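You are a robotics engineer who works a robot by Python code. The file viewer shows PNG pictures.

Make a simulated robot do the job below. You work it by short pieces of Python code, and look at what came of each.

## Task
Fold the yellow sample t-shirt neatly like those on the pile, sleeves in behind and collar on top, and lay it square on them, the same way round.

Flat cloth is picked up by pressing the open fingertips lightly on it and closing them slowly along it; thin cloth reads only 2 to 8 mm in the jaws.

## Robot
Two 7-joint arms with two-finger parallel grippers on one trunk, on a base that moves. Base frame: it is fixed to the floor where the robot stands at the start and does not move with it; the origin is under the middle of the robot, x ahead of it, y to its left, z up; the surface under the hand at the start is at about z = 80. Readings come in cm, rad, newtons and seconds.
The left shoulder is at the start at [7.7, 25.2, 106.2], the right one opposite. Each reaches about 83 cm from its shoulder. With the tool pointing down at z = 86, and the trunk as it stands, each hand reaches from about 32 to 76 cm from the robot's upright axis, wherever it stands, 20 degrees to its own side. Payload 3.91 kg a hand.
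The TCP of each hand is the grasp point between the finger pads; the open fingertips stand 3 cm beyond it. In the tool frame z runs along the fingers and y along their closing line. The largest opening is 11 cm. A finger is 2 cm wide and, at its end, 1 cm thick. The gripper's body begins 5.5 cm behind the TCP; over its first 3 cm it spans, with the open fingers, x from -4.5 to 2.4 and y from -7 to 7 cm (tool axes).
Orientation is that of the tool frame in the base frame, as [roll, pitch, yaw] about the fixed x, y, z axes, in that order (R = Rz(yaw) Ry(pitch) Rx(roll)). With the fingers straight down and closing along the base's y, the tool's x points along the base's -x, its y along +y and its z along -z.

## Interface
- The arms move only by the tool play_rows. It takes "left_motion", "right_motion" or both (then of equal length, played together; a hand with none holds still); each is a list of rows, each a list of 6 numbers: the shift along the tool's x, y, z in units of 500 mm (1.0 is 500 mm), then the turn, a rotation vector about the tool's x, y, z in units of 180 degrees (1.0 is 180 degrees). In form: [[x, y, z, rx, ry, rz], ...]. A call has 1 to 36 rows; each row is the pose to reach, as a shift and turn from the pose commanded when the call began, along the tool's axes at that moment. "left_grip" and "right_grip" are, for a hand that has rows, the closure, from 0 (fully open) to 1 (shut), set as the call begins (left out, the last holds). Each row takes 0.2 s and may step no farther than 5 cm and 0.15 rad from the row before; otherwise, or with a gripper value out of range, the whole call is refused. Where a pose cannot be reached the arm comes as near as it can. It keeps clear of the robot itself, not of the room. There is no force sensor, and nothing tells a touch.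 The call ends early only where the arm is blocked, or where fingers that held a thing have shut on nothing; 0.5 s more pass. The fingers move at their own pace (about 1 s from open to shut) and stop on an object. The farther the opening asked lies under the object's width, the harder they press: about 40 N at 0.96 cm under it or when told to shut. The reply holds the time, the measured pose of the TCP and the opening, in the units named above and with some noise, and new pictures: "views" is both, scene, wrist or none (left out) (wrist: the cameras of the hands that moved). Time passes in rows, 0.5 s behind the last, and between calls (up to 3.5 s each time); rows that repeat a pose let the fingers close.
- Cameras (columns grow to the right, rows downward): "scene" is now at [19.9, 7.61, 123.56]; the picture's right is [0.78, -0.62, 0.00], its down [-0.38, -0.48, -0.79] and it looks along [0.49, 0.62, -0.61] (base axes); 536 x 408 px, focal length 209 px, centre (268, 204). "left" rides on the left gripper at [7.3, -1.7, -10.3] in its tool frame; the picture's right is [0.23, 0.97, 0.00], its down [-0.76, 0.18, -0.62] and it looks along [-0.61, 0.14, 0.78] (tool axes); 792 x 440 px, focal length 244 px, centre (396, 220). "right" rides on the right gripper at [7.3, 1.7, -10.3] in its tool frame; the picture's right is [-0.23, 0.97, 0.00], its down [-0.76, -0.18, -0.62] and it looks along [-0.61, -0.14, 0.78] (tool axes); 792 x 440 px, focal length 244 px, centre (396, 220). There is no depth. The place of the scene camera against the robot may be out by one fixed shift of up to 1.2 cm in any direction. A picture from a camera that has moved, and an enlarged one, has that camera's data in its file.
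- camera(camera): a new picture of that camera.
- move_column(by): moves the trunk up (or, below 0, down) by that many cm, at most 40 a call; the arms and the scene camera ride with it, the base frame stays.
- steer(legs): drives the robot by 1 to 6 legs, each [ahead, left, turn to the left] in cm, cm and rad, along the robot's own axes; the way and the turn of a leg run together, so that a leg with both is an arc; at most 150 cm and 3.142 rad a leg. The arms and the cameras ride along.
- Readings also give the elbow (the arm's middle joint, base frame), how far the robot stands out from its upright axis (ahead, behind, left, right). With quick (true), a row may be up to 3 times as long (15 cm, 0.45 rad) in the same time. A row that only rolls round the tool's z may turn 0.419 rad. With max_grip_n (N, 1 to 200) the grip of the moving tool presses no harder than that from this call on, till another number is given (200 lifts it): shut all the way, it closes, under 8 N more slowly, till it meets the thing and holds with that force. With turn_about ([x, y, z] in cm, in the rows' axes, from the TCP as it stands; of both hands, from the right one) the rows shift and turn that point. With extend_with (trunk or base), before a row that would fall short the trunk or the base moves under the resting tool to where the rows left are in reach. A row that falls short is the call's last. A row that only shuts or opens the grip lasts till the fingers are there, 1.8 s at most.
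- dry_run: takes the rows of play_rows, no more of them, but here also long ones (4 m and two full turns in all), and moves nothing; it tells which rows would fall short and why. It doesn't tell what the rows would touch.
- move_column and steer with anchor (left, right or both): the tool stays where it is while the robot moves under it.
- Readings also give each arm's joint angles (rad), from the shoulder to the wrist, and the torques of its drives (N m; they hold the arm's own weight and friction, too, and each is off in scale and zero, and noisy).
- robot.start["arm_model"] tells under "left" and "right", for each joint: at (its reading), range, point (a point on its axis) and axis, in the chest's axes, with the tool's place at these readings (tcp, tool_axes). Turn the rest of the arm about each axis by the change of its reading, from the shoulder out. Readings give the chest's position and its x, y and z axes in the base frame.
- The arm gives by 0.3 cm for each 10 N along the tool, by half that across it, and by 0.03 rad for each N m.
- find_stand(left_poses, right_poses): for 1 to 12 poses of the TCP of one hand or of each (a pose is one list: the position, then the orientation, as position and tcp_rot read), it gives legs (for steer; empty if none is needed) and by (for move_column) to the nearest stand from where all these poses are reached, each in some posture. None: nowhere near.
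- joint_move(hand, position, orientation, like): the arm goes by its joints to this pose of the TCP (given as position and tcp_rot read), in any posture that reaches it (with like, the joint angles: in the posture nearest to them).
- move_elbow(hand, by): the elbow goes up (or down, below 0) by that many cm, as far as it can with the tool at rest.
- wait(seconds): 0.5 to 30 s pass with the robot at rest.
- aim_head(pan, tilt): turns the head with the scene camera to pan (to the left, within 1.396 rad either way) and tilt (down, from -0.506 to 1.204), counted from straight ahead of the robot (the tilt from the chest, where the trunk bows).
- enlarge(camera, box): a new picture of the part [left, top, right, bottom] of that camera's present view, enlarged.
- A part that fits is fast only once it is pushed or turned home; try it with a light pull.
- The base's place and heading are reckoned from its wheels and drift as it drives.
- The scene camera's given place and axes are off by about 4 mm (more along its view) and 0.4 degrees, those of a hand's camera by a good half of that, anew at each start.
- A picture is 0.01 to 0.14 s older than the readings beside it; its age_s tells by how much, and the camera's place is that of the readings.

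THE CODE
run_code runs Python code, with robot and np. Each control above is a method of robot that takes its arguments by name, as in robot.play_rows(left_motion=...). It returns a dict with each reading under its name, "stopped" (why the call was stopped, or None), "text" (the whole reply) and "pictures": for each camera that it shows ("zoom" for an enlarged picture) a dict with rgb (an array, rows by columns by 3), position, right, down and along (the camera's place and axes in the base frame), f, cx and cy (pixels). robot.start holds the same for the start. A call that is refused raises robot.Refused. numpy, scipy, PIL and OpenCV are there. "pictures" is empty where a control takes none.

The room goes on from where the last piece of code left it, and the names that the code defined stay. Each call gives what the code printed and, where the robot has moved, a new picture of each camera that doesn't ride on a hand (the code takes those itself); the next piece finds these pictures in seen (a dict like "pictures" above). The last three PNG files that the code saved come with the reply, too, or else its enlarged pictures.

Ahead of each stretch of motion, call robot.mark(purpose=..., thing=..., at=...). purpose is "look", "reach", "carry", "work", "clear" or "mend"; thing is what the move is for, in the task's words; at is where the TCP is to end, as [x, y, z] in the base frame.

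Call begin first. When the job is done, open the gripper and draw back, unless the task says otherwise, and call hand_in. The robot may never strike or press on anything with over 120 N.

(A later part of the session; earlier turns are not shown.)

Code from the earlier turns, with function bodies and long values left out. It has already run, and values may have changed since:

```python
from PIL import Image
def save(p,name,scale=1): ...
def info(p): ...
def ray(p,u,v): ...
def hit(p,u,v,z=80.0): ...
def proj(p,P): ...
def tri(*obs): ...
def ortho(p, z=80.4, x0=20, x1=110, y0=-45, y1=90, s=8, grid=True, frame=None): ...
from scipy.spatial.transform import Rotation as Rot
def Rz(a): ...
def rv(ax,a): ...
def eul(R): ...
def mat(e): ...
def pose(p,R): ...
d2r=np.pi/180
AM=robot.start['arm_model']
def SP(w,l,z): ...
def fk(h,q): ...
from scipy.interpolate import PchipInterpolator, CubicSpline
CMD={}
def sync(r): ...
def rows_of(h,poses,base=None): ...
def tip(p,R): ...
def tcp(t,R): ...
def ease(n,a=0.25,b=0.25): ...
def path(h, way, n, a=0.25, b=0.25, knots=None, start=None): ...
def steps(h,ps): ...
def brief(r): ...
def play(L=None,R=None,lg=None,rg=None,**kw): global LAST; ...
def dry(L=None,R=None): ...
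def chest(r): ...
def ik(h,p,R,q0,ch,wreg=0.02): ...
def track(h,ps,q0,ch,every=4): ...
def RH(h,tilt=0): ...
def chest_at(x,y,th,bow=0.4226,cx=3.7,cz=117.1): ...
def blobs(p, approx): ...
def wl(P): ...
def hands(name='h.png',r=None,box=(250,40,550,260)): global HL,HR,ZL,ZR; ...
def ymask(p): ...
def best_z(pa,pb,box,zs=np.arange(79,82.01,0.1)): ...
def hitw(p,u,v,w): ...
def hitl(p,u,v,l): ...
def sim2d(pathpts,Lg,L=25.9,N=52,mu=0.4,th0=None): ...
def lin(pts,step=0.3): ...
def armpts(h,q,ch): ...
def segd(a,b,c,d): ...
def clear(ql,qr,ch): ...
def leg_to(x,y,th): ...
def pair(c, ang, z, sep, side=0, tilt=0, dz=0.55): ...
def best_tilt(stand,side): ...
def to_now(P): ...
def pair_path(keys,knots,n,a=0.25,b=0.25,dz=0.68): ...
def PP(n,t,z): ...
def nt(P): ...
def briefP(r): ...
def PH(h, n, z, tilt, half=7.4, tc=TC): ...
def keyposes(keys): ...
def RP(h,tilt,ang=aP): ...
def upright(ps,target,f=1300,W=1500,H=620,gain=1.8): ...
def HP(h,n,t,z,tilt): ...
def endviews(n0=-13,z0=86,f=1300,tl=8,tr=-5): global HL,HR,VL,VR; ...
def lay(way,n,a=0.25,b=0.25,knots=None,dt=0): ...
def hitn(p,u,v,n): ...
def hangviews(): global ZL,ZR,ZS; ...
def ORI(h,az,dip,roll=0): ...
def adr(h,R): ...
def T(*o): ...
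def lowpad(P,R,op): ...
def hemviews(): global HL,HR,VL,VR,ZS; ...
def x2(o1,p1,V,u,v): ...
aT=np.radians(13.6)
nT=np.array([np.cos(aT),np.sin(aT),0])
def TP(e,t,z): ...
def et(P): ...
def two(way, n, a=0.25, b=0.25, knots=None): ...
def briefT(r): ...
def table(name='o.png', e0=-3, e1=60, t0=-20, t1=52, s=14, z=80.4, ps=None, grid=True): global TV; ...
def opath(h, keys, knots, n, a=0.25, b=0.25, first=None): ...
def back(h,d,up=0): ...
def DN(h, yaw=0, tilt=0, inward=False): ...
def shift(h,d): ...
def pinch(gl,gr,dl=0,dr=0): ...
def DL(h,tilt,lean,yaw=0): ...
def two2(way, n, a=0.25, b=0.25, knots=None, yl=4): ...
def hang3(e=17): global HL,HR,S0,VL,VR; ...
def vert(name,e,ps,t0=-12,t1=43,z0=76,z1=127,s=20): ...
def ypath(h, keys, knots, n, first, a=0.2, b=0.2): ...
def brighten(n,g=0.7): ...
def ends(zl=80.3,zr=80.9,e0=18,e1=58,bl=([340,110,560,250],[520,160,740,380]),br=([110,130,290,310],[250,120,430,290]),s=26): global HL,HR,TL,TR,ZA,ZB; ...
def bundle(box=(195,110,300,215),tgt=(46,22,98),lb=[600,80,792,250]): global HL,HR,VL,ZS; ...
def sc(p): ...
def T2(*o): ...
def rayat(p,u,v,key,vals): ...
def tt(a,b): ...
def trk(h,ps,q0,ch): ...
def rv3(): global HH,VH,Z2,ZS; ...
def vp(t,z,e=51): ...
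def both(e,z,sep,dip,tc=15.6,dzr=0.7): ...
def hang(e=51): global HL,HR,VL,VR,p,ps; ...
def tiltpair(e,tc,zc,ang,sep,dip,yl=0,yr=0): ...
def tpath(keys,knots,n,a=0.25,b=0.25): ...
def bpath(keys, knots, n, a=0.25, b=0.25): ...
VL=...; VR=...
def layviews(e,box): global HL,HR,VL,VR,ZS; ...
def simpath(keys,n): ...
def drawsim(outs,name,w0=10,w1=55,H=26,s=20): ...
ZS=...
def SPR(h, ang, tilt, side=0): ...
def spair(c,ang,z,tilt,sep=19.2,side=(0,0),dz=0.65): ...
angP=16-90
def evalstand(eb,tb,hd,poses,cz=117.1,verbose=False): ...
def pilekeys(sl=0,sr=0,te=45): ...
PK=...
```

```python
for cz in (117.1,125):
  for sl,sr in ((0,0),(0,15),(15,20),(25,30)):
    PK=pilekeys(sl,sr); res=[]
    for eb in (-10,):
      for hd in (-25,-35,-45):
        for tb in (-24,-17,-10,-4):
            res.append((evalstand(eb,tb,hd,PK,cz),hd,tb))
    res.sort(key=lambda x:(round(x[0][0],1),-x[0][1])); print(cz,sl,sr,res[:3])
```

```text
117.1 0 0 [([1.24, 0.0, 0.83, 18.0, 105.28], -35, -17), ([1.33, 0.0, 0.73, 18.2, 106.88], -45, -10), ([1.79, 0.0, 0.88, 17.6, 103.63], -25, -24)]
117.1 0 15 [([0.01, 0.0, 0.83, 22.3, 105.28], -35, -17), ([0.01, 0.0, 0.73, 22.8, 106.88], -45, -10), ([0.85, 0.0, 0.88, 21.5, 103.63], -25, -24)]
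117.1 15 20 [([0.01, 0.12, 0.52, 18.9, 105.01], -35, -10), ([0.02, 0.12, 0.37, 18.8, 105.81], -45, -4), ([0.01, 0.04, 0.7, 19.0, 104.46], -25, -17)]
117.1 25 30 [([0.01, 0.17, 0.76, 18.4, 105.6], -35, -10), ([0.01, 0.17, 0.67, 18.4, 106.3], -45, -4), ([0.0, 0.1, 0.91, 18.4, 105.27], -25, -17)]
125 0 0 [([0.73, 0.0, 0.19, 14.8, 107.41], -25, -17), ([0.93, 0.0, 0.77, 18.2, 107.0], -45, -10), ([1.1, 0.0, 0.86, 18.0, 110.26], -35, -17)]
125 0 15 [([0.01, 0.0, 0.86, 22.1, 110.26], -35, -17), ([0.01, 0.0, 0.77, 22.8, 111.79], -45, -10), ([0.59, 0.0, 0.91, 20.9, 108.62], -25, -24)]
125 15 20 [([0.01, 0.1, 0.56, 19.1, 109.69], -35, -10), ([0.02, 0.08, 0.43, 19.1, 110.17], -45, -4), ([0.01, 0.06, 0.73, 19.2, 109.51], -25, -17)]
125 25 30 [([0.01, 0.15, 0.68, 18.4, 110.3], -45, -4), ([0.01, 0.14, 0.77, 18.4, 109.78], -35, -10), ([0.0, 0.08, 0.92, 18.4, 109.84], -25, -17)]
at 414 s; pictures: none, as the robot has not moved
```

```python
L=opath('left',[(22.8,31.2,83.2,13.6,42,0)],[0,1],3); R=opath('right',[(24.1,0,83.9,13.6,42,0)],[0,1],3)
dd=robot.dry_run(left_motion=rows_of('left',L),right_motion=rows_of('right',R))['text']; print(dd)
if 'every row is in reach' in dd:
    robot.mark(purpose='clear',thing='yellow sample t-shirt: let go of its shoulders',at=[float(x) for x in L[-1][0]-7*nT])
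    r=play(L,R,lg=0.77,rg=0.77)
    r=robot.steer(legs=[[-7,0,0]]); LAST=r; sync(r); briefT(r); print(r['robot x, y, heading'],et(np.r_[r['robot x, y, heading'][:2],0]))
    table('o.png',e0=8,e1=50,t0=-14,t1=46,s=18,z=81.8); ps=[sc(x) for x in TV['ps']]; table('o.png',e0=8,e1=50,t0=-14,t1=46,s=18,z=81,ps=ps)
    HL=robot.camera(camera='left')['pictures']['left']; HR=robot.camera(camera='right')['pictures']['right']
    Image.fromarray(np.vstack([HL['rgb'],HR['rgb']])).save('h.png'); Image.fromarray(brighten('h.png',0.7)).save('h.png')
```

```text
every row is in reach
t 416.0 None
left [15.86 31.28 83.21] [13.2 42.  -0.4] err [0. 0. 0.] open 2.55 [1.681, 0.679, -2.08, 2.447, 0.079, -1.663, 0.401]
right [17.15  0.08 83.9 ] [13.6 42.  -0. ] err [0. 0. 0.] open 2.58 [1.653, 0.721, -1.995, 2.435, 0.101, -1.634, 0.323]
[6.68, 18.11, 0.234] [-23.95  16.03   0.  ]
at 416 s; pictures: scene, o.png, h.png
```

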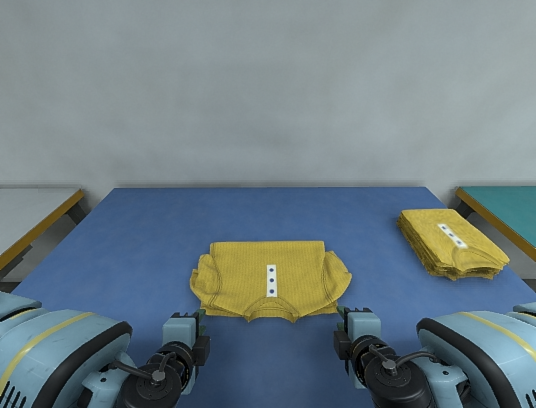

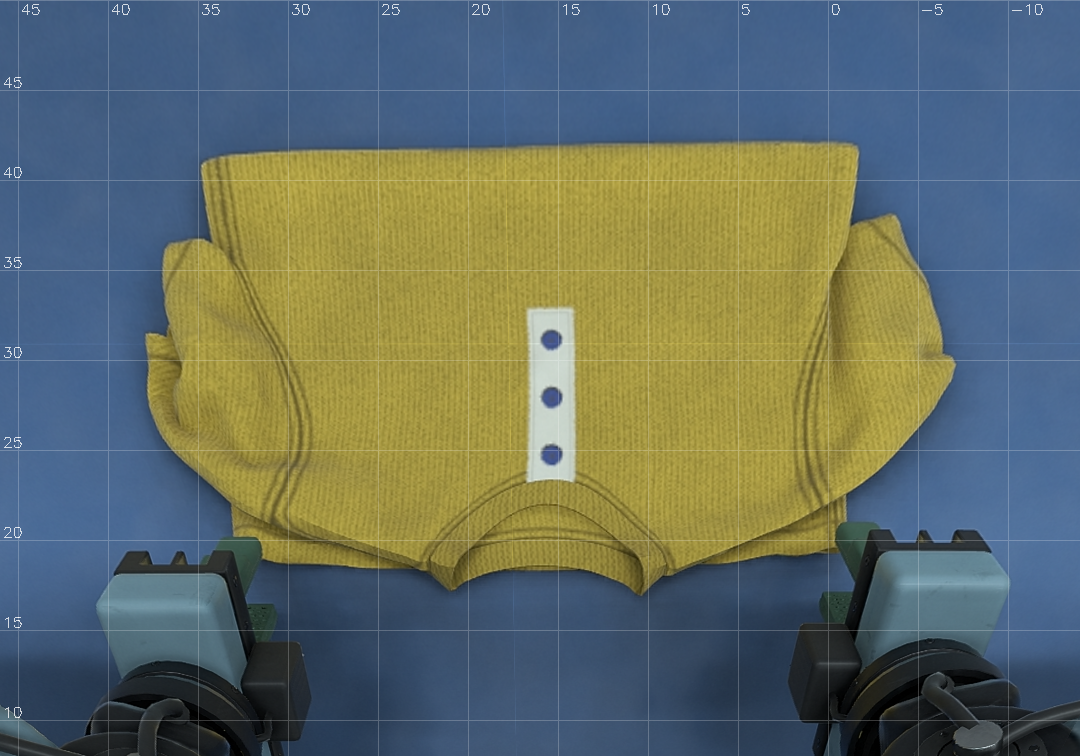

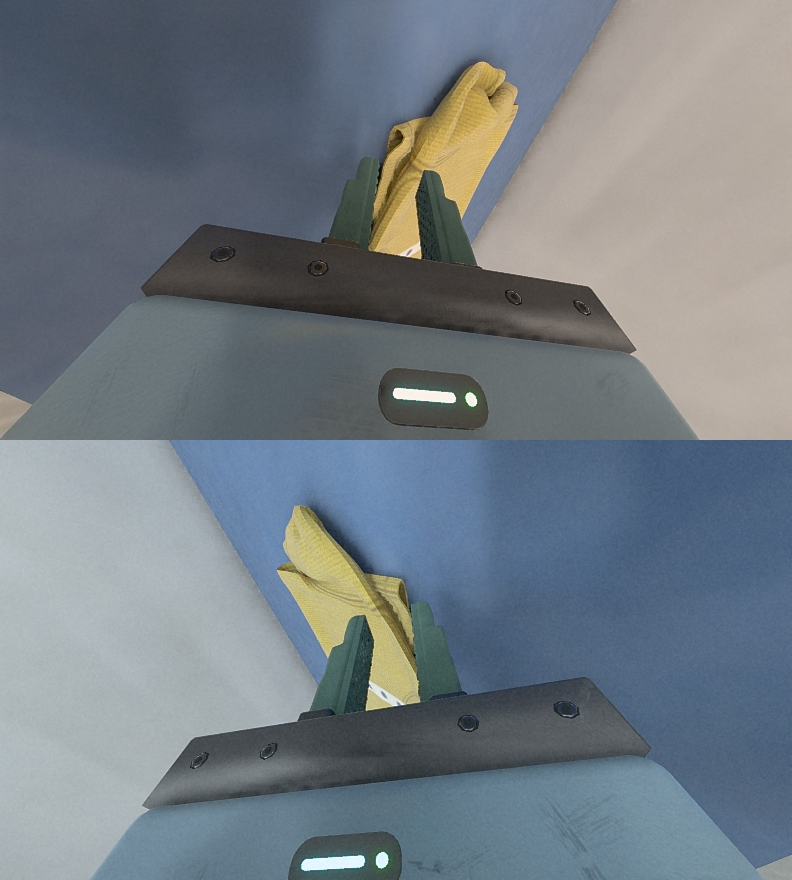

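```python
a=robot.enlarge(camera='left',box=[360,50,540,190])['pictures']['zoom']; b=robot.enlarge(camera='right',box=[260,50,440,190])['pictures']['zoom']
V1=upright([HL,a],TP(27,35,81.5),f=1300,W=800,H=600,gain=1.7); V2=upright([HR,b],TP(27,-3,82),f=1300,W=800,H=600,gain=1.3)
Image.fromarray(np.hstack([V1['rgb'],V2['rgb']])).save('h.png')
z1=robot.enlarge(camera='scene',box=[175,235,265,325])['pictures']['zoom']; z2=robot.enlarge(camera='scene',box=[280,235,370,325])['pictures']['zoom']
Image.fromarray(np.hstack([z1['rgb'],z2['rgb']])).resize((1608,612),Image.LANCZOS).save('s.png'); Image.fromarray(brighten('s.png',0.6)).save('s.png')
z3=robot.enlarge(camera='scene',box=[390,195,520,290])['pictures']['zoom']; save(z3,'p.png',2); Image.fromarray(brighten('p.png',0.7)).save('p.png')
```

```text
at 416 s; pictures: h.png, s.png, p.png
```

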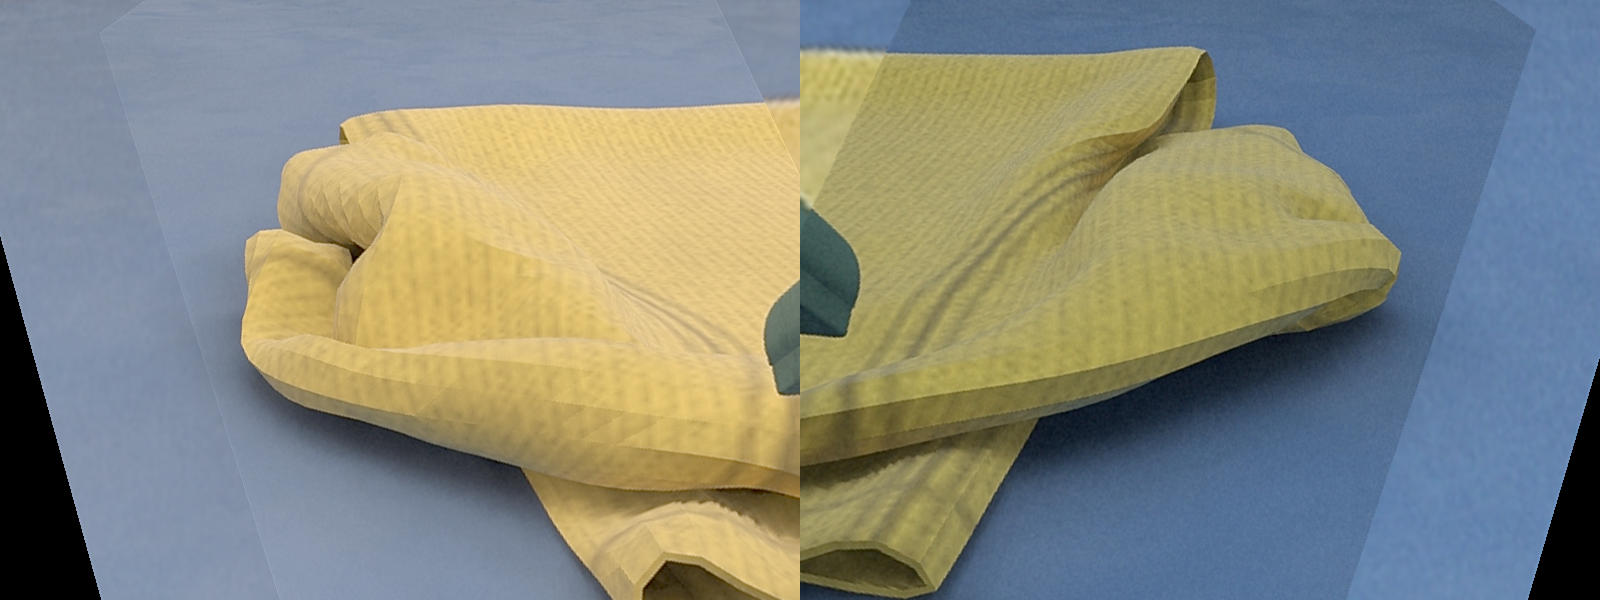

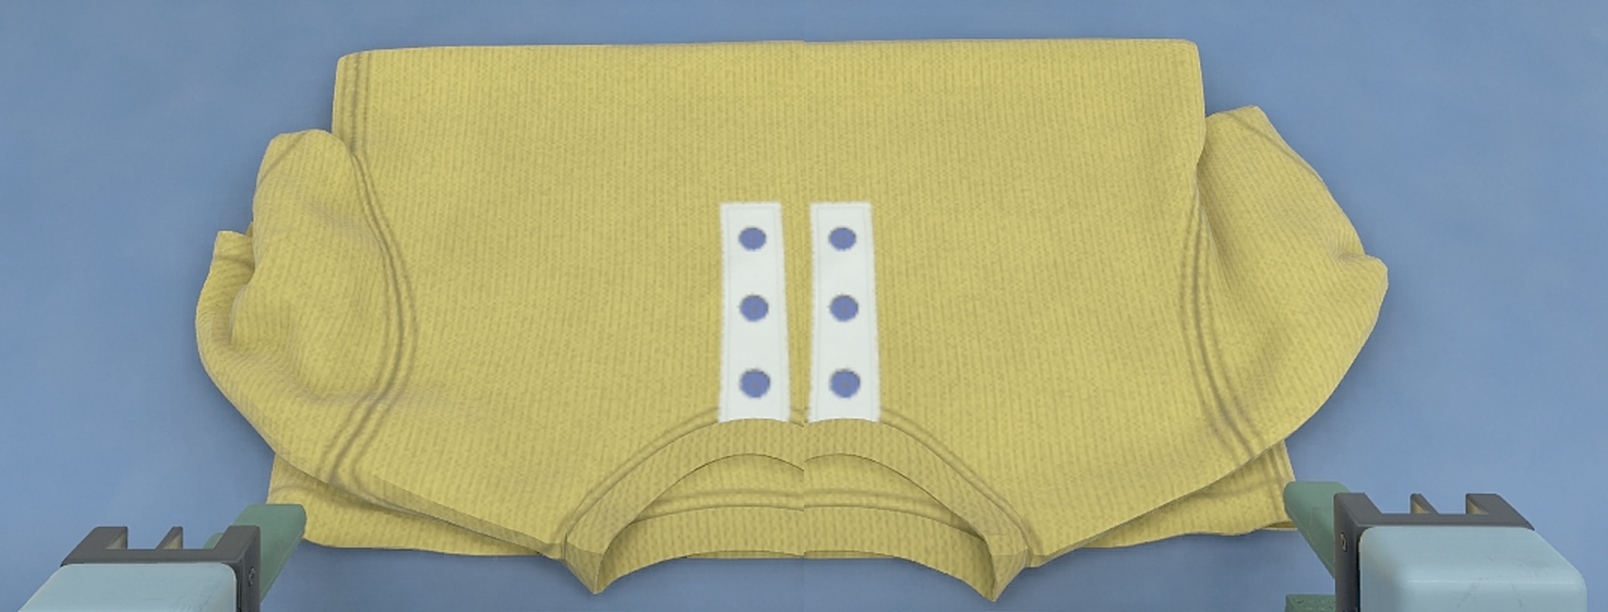

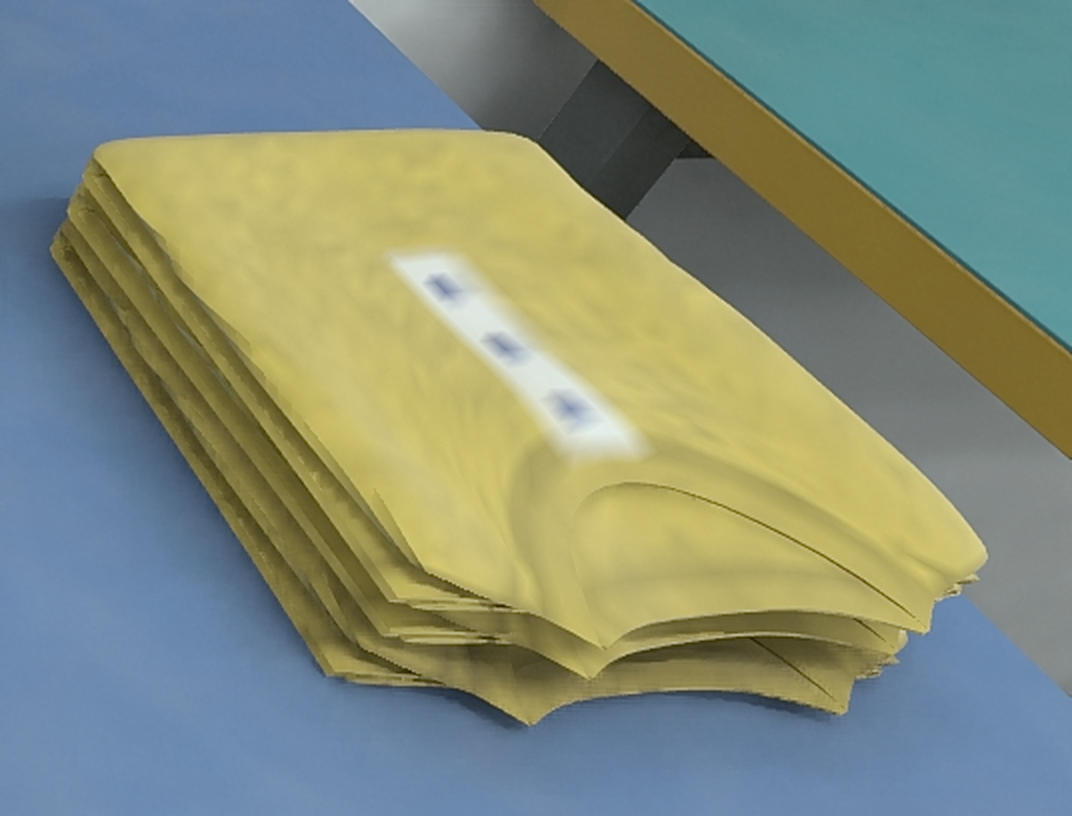

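```python
angT=13.6-90
def pinchkeys(hd):
    rel=37.4+hd  # further turn of the line in the air, so that it stands as it must at the pile
    b=[spair(TP(30.2,25.8,0),angT,z,0) for z in (90,80)]
    b+=[spair(TP(30.2,16,0),angT,97,15,side=(5,8)),spair(TP(30.2,8,0),angT+rel/2,112,28,side=(10,15)),spair(TP(30.2,4,0),angT+rel,125,35,side=(12,18))]
    return b
res=[]
for hd in (-15,-25,-35):
    for eb in (-14,-20):
        for tb in (24,31,38,45):
            res.append((evalstand(eb,tb,hd,pinchkeys(hd)),eb,tb,hd))
res.sort(key=lambda x:(round(x[0][0],1),-x[0][1]))
for x in res[:12]: print(x)
p=seen['scene']; S=sc(p)
print('table left edge',et(hit(S,115,188,80)),et(hit(S,20,283,80)),'grey table edge',et(hit(S,80,189,80)),et(hit(S,0,255,80)),'right',et(hit(S,425,187,80)),et(hit(S,520,278,80)))
```

```text
([0.02, 0.24, 0.34, 18.2, 106.74], -20, 45, -35)
([0.0, 0.2, 0.78, 17.5, 106.67], -20, 38, -25)
([0.0, 0.19, 0.84, 19.1, 106.42], -14, 45, -35)
([0.0, 0.19, 0.98, 18.4, 106.97], -20, 38, -35)
([0.01, 0.15, 0.99, 16.4, 106.68], -20, 31, -15)
([0.01, 0.15, 0.57, 18.5, 106.4], -14, 45, -25)
([0.0, 0.15, 1.15, 17.6, 106.83], -20, 31, -25)
([0.0, 0.14, 1.22, 19.1, 106.76], -14, 38, -35)
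([0.0, 0.13, 1.08, 18.8, 106.35], -14, 38, -25)
([0.0, 0.11, 1.26, 16.3, 106.78], -20, 24, -15)
([0.0, 0.09, 0.9, 18.0, 106.38], -14, 38, -15)
([0.01, 0.08, 0.45, 15.8, 106.99], -20, 38, -15)
table left edge [73.75 84.8  80.  ] [27.68 84.84 80.  ] grey table edge [72.97 99.91 80.  ] [37.13 99.76 80.  ] right [ 74.58 -54.27  80.  ] [ 29.25 -54.61  80.  ]
at 416 s; pictures: none, as the robot has not moved
```

```python
def relpose(P,frm,to):
    # a pose given for the base at frm, as it is with the base at to
    Q=Rz(to[2]-frm[2]); return (np.r_[to[:2],0]+Q@(P[0]-np.r_[frm[:2],0]),Q@P[1])
b=TP(-20,33,0); ST=np.array([b[0],b[1],aT-25*d2r]); now=np.array(LAST['robot x, y, heading'])
H=[relpose(P,ST,now) for P in spair(TP(30.2,25.8,0),angT,93,0)]
def mid(h,P,up,fr):
    p0,R0=CMD[h]; T=tip(p0,R0)*(1-fr)+tip(*P)*fr; T[2]=tip(p0,R0)[2]+up
    return (T,R0@Rot.from_rotvec(fr*Rot.from_matrix(R0.T@P[1]).as_rotvec()).as_matrix())
L=path('left',[mid('left',H[0],6,0.25),(tip(*H[0]),H[0][1])],16,knots=[0,0.3,1])
R=path('right',[mid('right',H[1],6,0.2),(tip(*H[1]),H[1][1])],16,knots=[0,0.3,1])
print(steps('left',L),steps('right',R),[float(round(np.linalg.norm(a[0]-b_[0]),1)) for a,b_ in zip(L,R)][::2],[et(tip(*x)).tolist() for x in L[:5]])
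ch=chest(LAST); trk('left',L,LAST['left_joint angles'],ch); trk('right',R,LAST['right_joint angles'],ch)
print(robot.dry_run(left_motion=rows_of('left',L),right_motion=rows_of('right',R))['text'],leg_to(*ST))
```

```text
(np.float64(2.07), 0.119) (np.float64(2.54), 0.137) [31.1, 29.7, 27.5, 25.0, 22.4, 20.3, 19.1, 19.1] [[16.06, 31.31, 83.57], [16.63, 31.42, 84.61], [17.51, 31.59, 86.11], [18.6, 31.79, 87.69], [19.77, 32.02, 88.9]]
left [ 2.15  0.54 -1.87  1.43  1.74 -1.38 -1.85] err 0.0 elbow [ 11.38  55.57 120.42] lowest 107.2
right [ 1.6  -0.13 -1.2   1.56  1.15 -1.96  1.1 ] err 0.0 elbow [ 12.13  -2.22 105.11] lowest 105.1
every row is in reach [0.15450423630113955, 17.558112627493113, -0.4329675347273536]
at 416 s; pictures: scene
```

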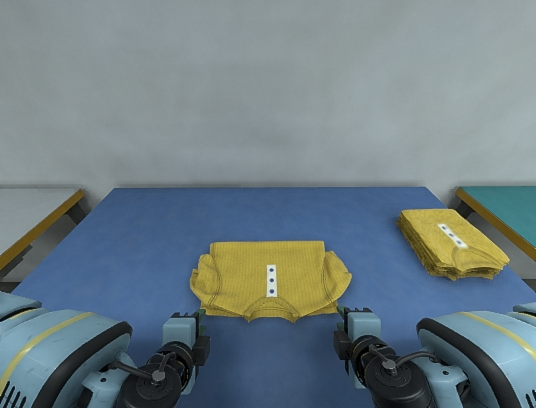

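```python
HOV=spair(TP(30.2,25.8,0),angT,93,0)
robot.mark(purpose='reach',thing='left fold line of the yellow sample t-shirt',at=[float(x) for x in HOV[0][0]])
r=play(L,R)
r=robot.steer(legs=[leg_to(*ST)]); LAST=r; sync(r); briefT(r); print(r['robot x, y, heading'],ST,et(r['left_elbow']),et(r['right_elbow']))
HL=robot.camera(camera='left')['pictures']['left']; HR=robot.camera(camera='right')['pictures']['right']
Image.fromarray(np.vstack([HL['rgb'],HR['rgb']])).save('h.png'); Image.fromarray(brighten('h.png',0.7)).save('h.png')
```

```text
t 422.0 None
left [39.83 25.32 92.93] [ 177.2   89.9 -106.5] err [0. 0. 0.] open 2.55 [2.185, 0.527, -1.927, 1.435, 1.778, -1.344, -1.852]
right [20.69 25.31 93.62] [-128.    89.9   51.5] err [0. 0. 0.] open 2.58 [1.84, -0.072, -1.44, 1.56, 1.417, -1.71, 1.176]
[6.41, 35.07, -0.197] [ 6.52813698 35.53130208 -0.19896753] [ 28.63  53.4  121.3 ] [  6.26  -1.69 111.79]
at 422 s; pictures: scene, h.png
```

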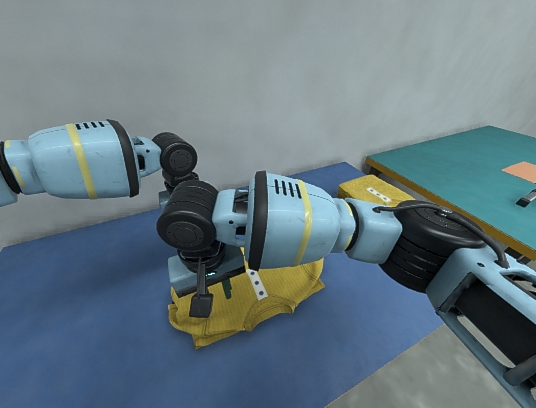

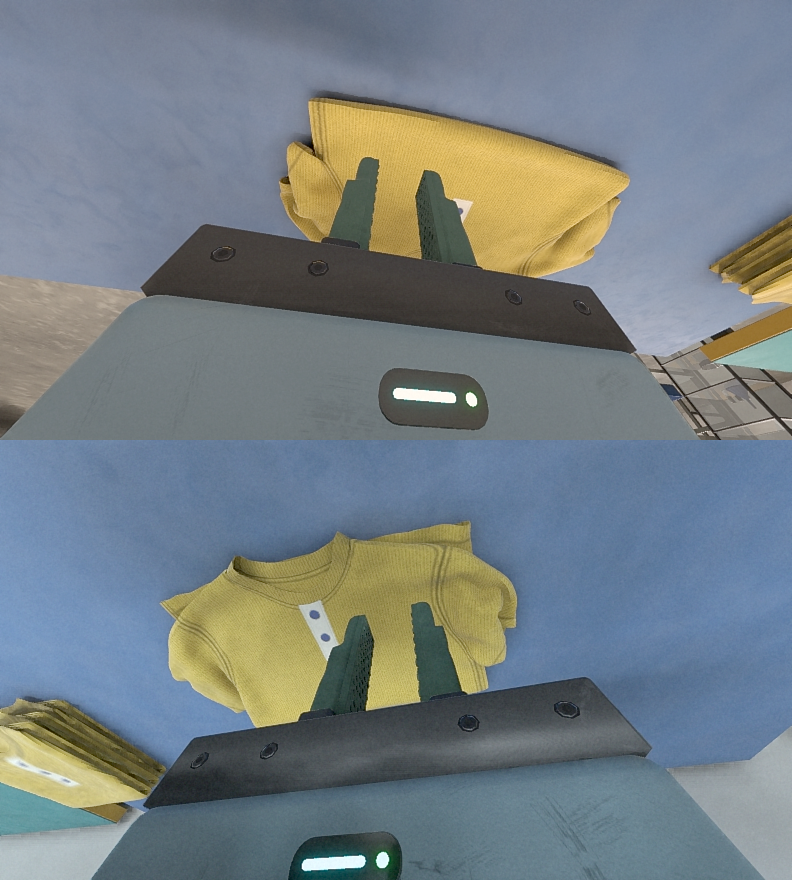

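```python
zl=[robot.enlarge(camera='left',box=b_)['pictures']['zoom'] for b_ in ([270,85,470,215],[440,110,640,260])]
zr=[robot.enlarge(camera='right',box=b_)['pictures']['zoom'] for b_ in ([150,80,380,230],[320,70,530,210])]
table('a.png',e0=26,e1=46,t0=-4,t1=40,s=26,z=80.9,ps=[HL]+zl)
table('b.png',e0=13,e1=33,t0=-4,t1=40,s=26,z=81.4,ps=[HR]+zr)
Image.fromarray(np.vstack([np.array(Image.open('a.png')),np.array(Image.open('b.png'))])).save('o.png')
print(et(HL['position']),et(HR['position']))
```

```text
[ 47.19  27.06 106.28] [ 13.4   27.2  106.87]
at 422 s; pictures: a.png, b.png, o.png
```

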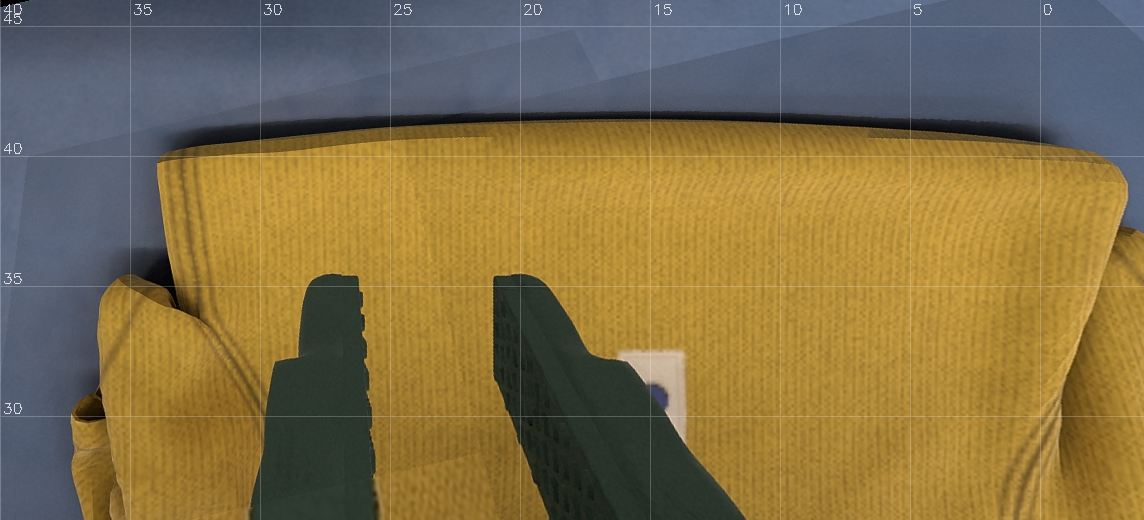

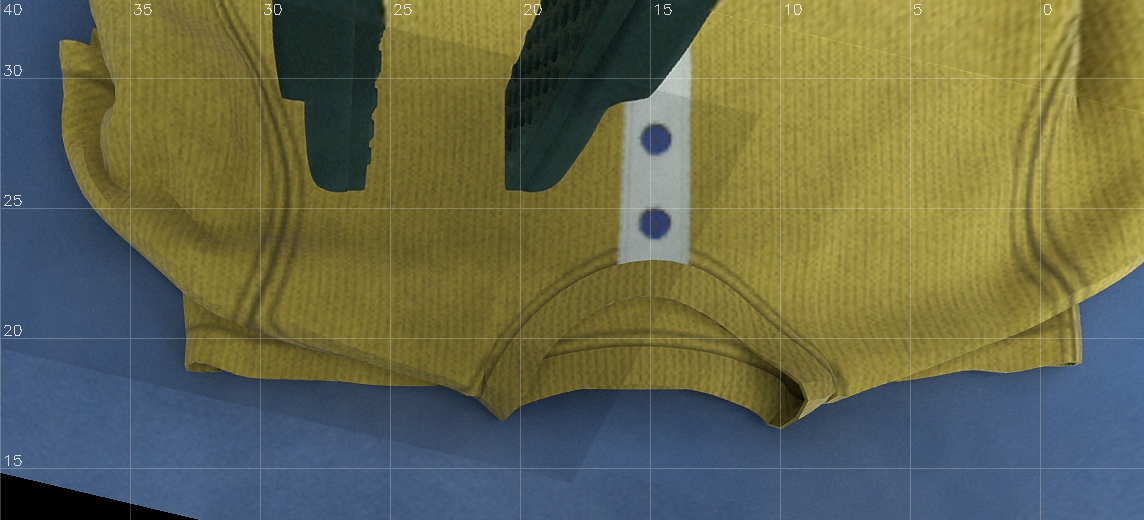

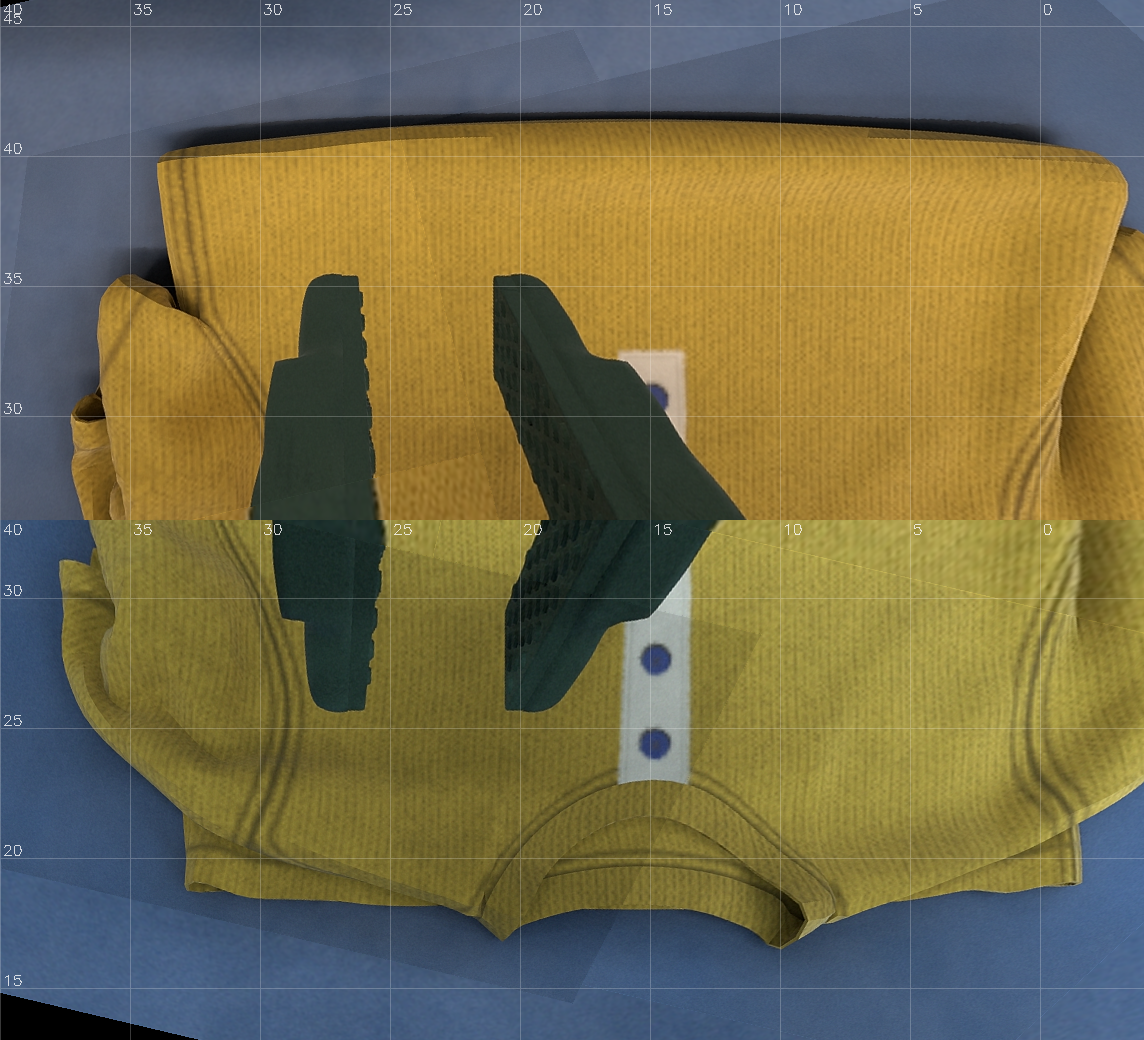

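```python
def down(zl,zr): return (TP(39.7,25.35,zl),SPR('left',angT,0)),(TP(20.5,25.35,zr),SPR('right',angT,0))
a,b=down(82.5,83.2); c,d_=down(80.05,80.7)
L=path('left',[a,c],12,knots=[0,0.66,1]); R=path('right',[b,d_],12,knots=[0,0.66,1])
dd=robot.dry_run(left_motion=rows_of('left',L),right_motion=rows_of('right',R))['text']; print(dd)
def brief2(r):
    print('t',r['time_s'],r['stopped'])
    for h in ('left','right'):
        p=np.array(r[h+'_position']);R=mat(r[h+'_tcp_rot']); print(h,et(tip(p,R)),'err',np.round(p-CMD[h][0],2),'rot',np.round(Rot.from_matrix(CMD[h][1].T@R).as_rotvec(),3),'open',r[h+'_opening'],r[h+'_joint angles'],'elbow',et(r[h+'_elbow']))
def pv(box=(280,90,520,260)):
    hands(box=box); Image.fromarray(brighten('h.png',0.7)).save('h.png')
if 'every row is in reach' in dd:
    robot.mark(purpose='reach',thing='left fold line of the yellow sample t-shirt',at=[float(x) for x in L[-1][0]])
    r=play(L,R,lg=0.545,rg=0.545); brief2(r); pv()
```

```text
every row is in reach
t 424.8 None
left [39.64 25.33 80.12] err [-0.04 -0.03  0.07] rot [ 0.001 -0.002 -0.001] open 5.04 [1.962, 0.473, -1.983, 1.335, 1.651, -1.152, -1.857] elbow [ 28.89  51.51 114.3 ]
right [20.5  25.35 80.87] err [-0.01  0.    0.17] rot [ 0.002 -0.002  0.004] open 4.98 [1.656, -0.068, -1.618, 1.477, 1.239, -1.52, 1.131] elbow [  4.78  -1.   105.39]
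at 425 s; pictures: scene, h.png
```

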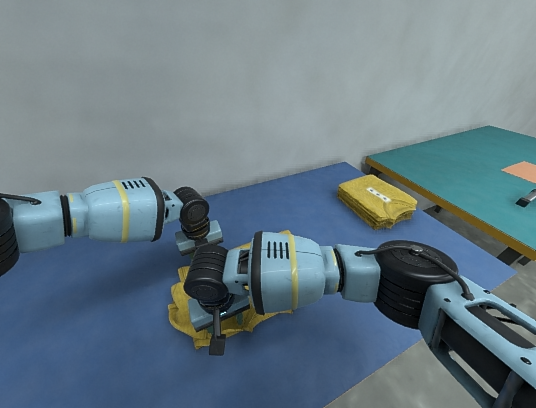

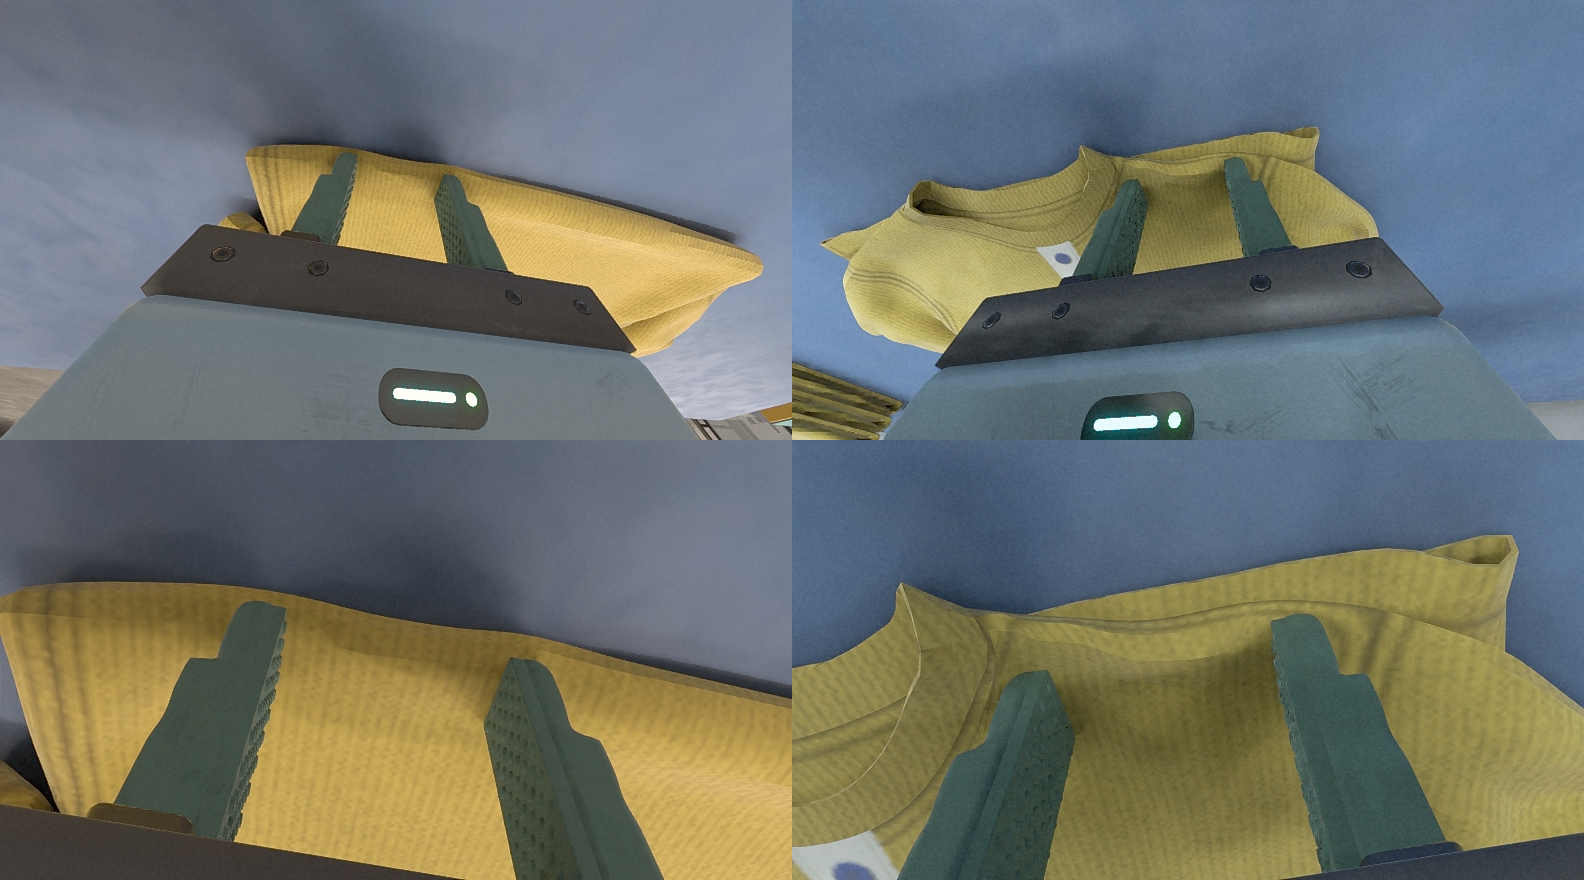

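```python
robot.mark(purpose='reach',thing='left fold line of the yellow sample t-shirt',at=[float(x) for x in CMD['left'][0]])
r=play([shift('left',[0,0,-0.27])],[shift('right',[0,0,-0.14])]); brief2(r)
ez=[r[h+'_position'][2]-CMD[h][0][2] for h in ('left','right')]
dl,dr=[float(np.clip(x-0.29,-0.2,0.1)) for x in ez]; print(dl,dr)
r=pinch([0.64,0.73,0.82,1.0],[0.64,0.73,0.82,1.0],dl,dr); brief2(r); pv()
```

```text
t 425.2 None
left [39.64 25.32 80.01] err [-0.05 -0.04  0.23] rot [-0.002  0.    -0.001] open 5.04 [1.96, 0.473, -1.983, 1.335, 1.649, -1.15, -1.855] elbow [ 28.89  51.51 114.3 ]
right [20.5  25.36 80.83] err [-0.01  0.01  0.27] rot [ 0.002 -0.002  0.004] open 4.98 [1.655, -0.07, -1.618, 1.475, 1.237, -1.518, 1.129] elbow [  4.78  -1.   105.39]
-0.059999999999996 -0.02000000000001817
t 432.8 None
left [39.67 25.23 80.01] err [-0.02 -0.11  0.29] rot [-0.006  0.006 -0.004] open 0.56 [1.958, 0.475, -1.981, 1.337, 1.642, -1.147, -1.848] elbow [ 28.9   51.59 114.2 ]
right [20.55 25.36 80.87] err [0.03 0.02 0.33] rot [ 0.001 -0.005 -0.   ] open 0.67 [1.655, -0.068, -1.616, 1.477, 1.236, -1.518, 1.127] elbow [  4.74  -1.13 105.39]
at 433 s; pictures: scene, h.png
```

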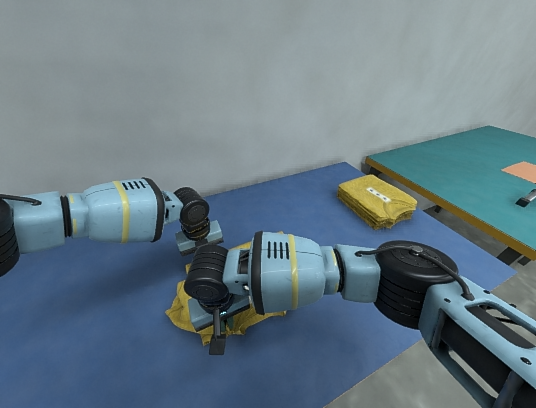

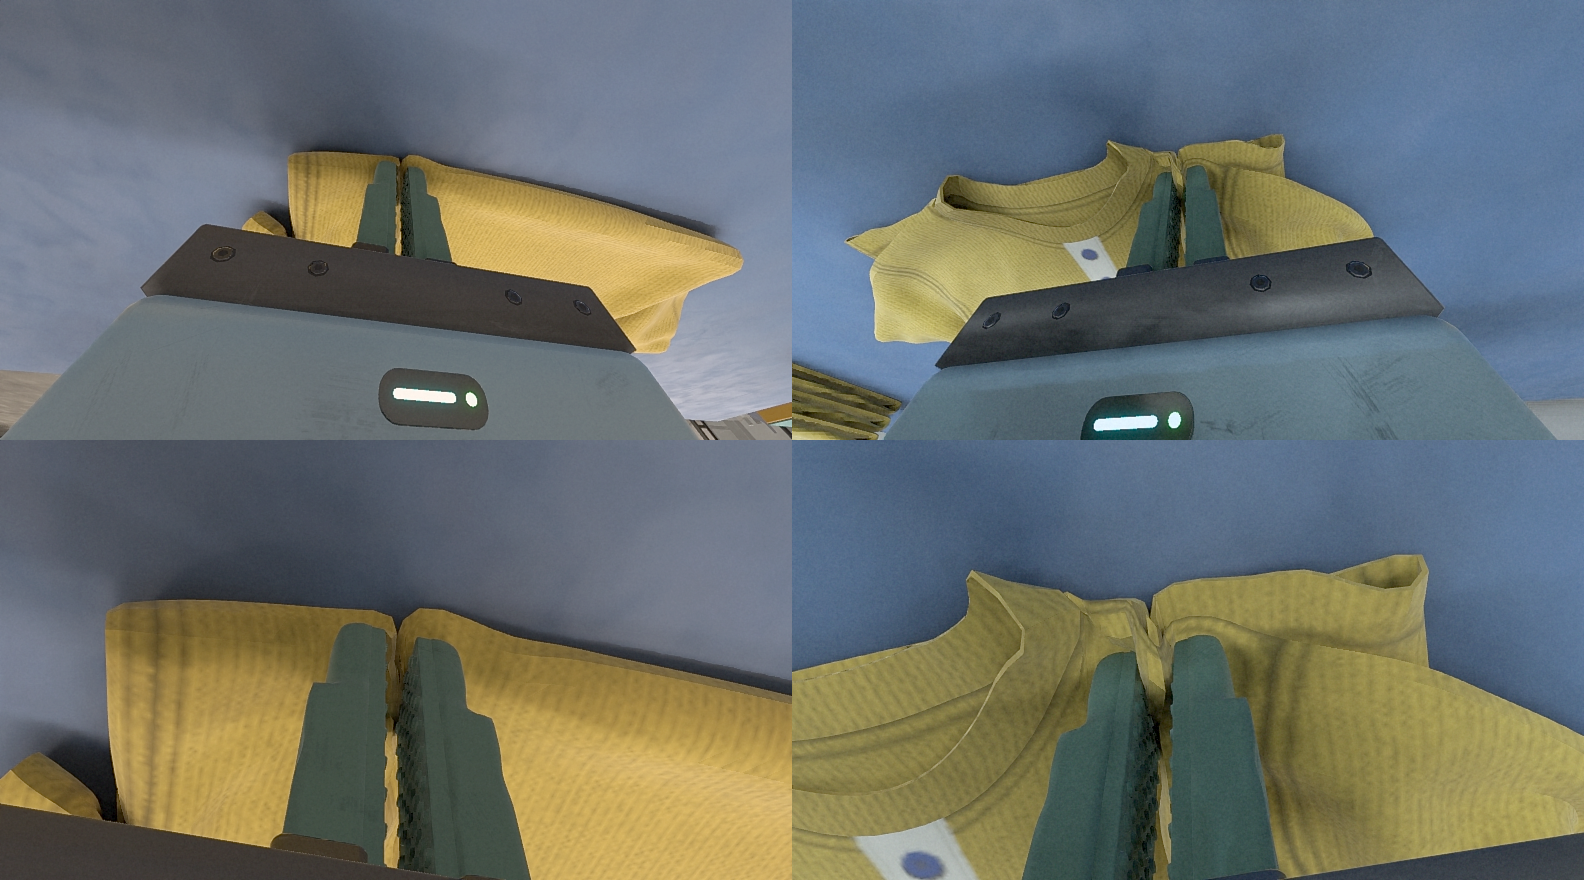

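```python
def spath(keys,knots,n,a=0.25,b=0.25,frame=TP):
    # keys: (e or n, t, z, ang, tilt, sep, side left, side right, dz)
    f=PchipInterpolator(knots,np.array(keys,float)); L=[];R=[]
    for s in np.clip(ease(n,a,b),0,1):
        e,t,z,ang,ti,sep,sl,sr,dz=f(s); l,r_=spair(frame(e,t,0),ang,z,ti,sep,(sl,sr),dz); L.append(l); R.append(r_)
    return L,R
keys=[(30.1,25.33,79.9,angT,0,19.2,0,0,0.75),(30.1,24,87,angT,3,19.2,0,0,0.75),(30.1,17,101,angT,15,19.3,4,6,0.75),(30.1,10,114,angT+6,26,19.3,9,13,0.75),(30.1,6,125,angT+12.4,33,19.3,13,18,0.75)]
L,R=spath(keys,[0,0.18,0.47,0.75,1],26)
print(steps('left',L),steps('right',R)); ch=chest(LAST); trk('left',L,LAST['left_joint angles'],ch); trk('right',R,LAST['right_joint angles'],ch)
dd=robot.dry_run(left_motion=rows_of('left',L),right_motion=rows_of('right',R))['text']; print(dd)
if 'every row is in reach' in dd:
    robot.mark(purpose='work',thing='yellow sample t-shirt: fold its left side and sleeve behind',at=[float(x) for x in L[-1][0]])
    r=play(L,R); brief2(r)
```

```text
(np.float64(2.62), 0.042) (np.float64(2.62), 0.045)
left [ 2.52  0.28 -1.62  1.14  1.81 -1.28 -1.64] err 0.0 elbow [ 23.91  46.65 132.93] lowest 114.3
right [ 2.56  0.29 -1.4   1.68  1.51 -2.01  0.72] err 0.0 elbow [ -3.72 -10.28 134.45] lowest 105.4
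every row is in reach
t 442.6 None
left [ 39.49   8.11 124.99] err [-0.04  0.04 -0.02] rot [-0.006 -0.001  0.002] open 0.45 [2.522, 0.283, -1.62, 1.152, 1.808, -1.276, -1.639] elbow [ 24.05  46.8  132.9 ]
right [ 20.67   3.99 125.75] err [-0.02  0.06 -0.  ] rot [0.004 0.    0.   ] open 0.64 [2.723, 0.298, -1.604, 1.681, 1.648, -1.841, 0.728] elbow [ -6.5   -9.31 138.2 ]
at 443 s; pictures: scene
```

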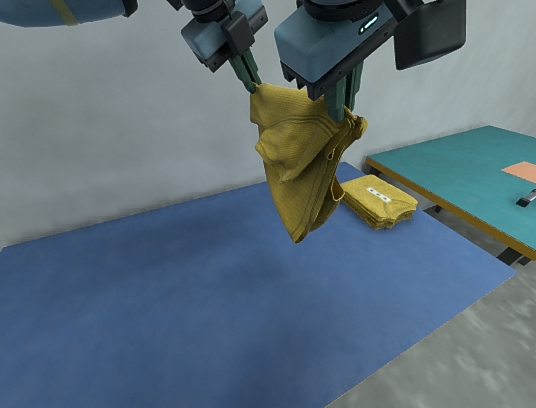

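```python
def hv(box=(225,70,390,255)):
    global ZS,HL,HR,VL,VR
    ZS=robot.enlarge(camera='scene',box=list(box))['pictures']['zoom']; save(ZS,'s.png',2.4); Image.fromarray(brighten('s.png',0.6)).save('s.png')
    HL=robot.camera(camera='left')['pictures']['left']; HR=robot.camera(camera='right')['pictures']['right']
    Image.fromarray(np.vstack([HL['rgb'],HR['rgb']])).resize((1188,1320),Image.LANCZOS).save('h.png'); Image.fromarray(brighten('h.png',0.7)).save('h.png')
hv(); print(et(ZS['position']),et(HL['position']),et(HR['position']))
```

```text
[ -2.25  24.21 134.26] [ 42.4   17.65 136.59] [  8.91  10.46 133.12]
at 443 s; pictures: s.png, h.png
```

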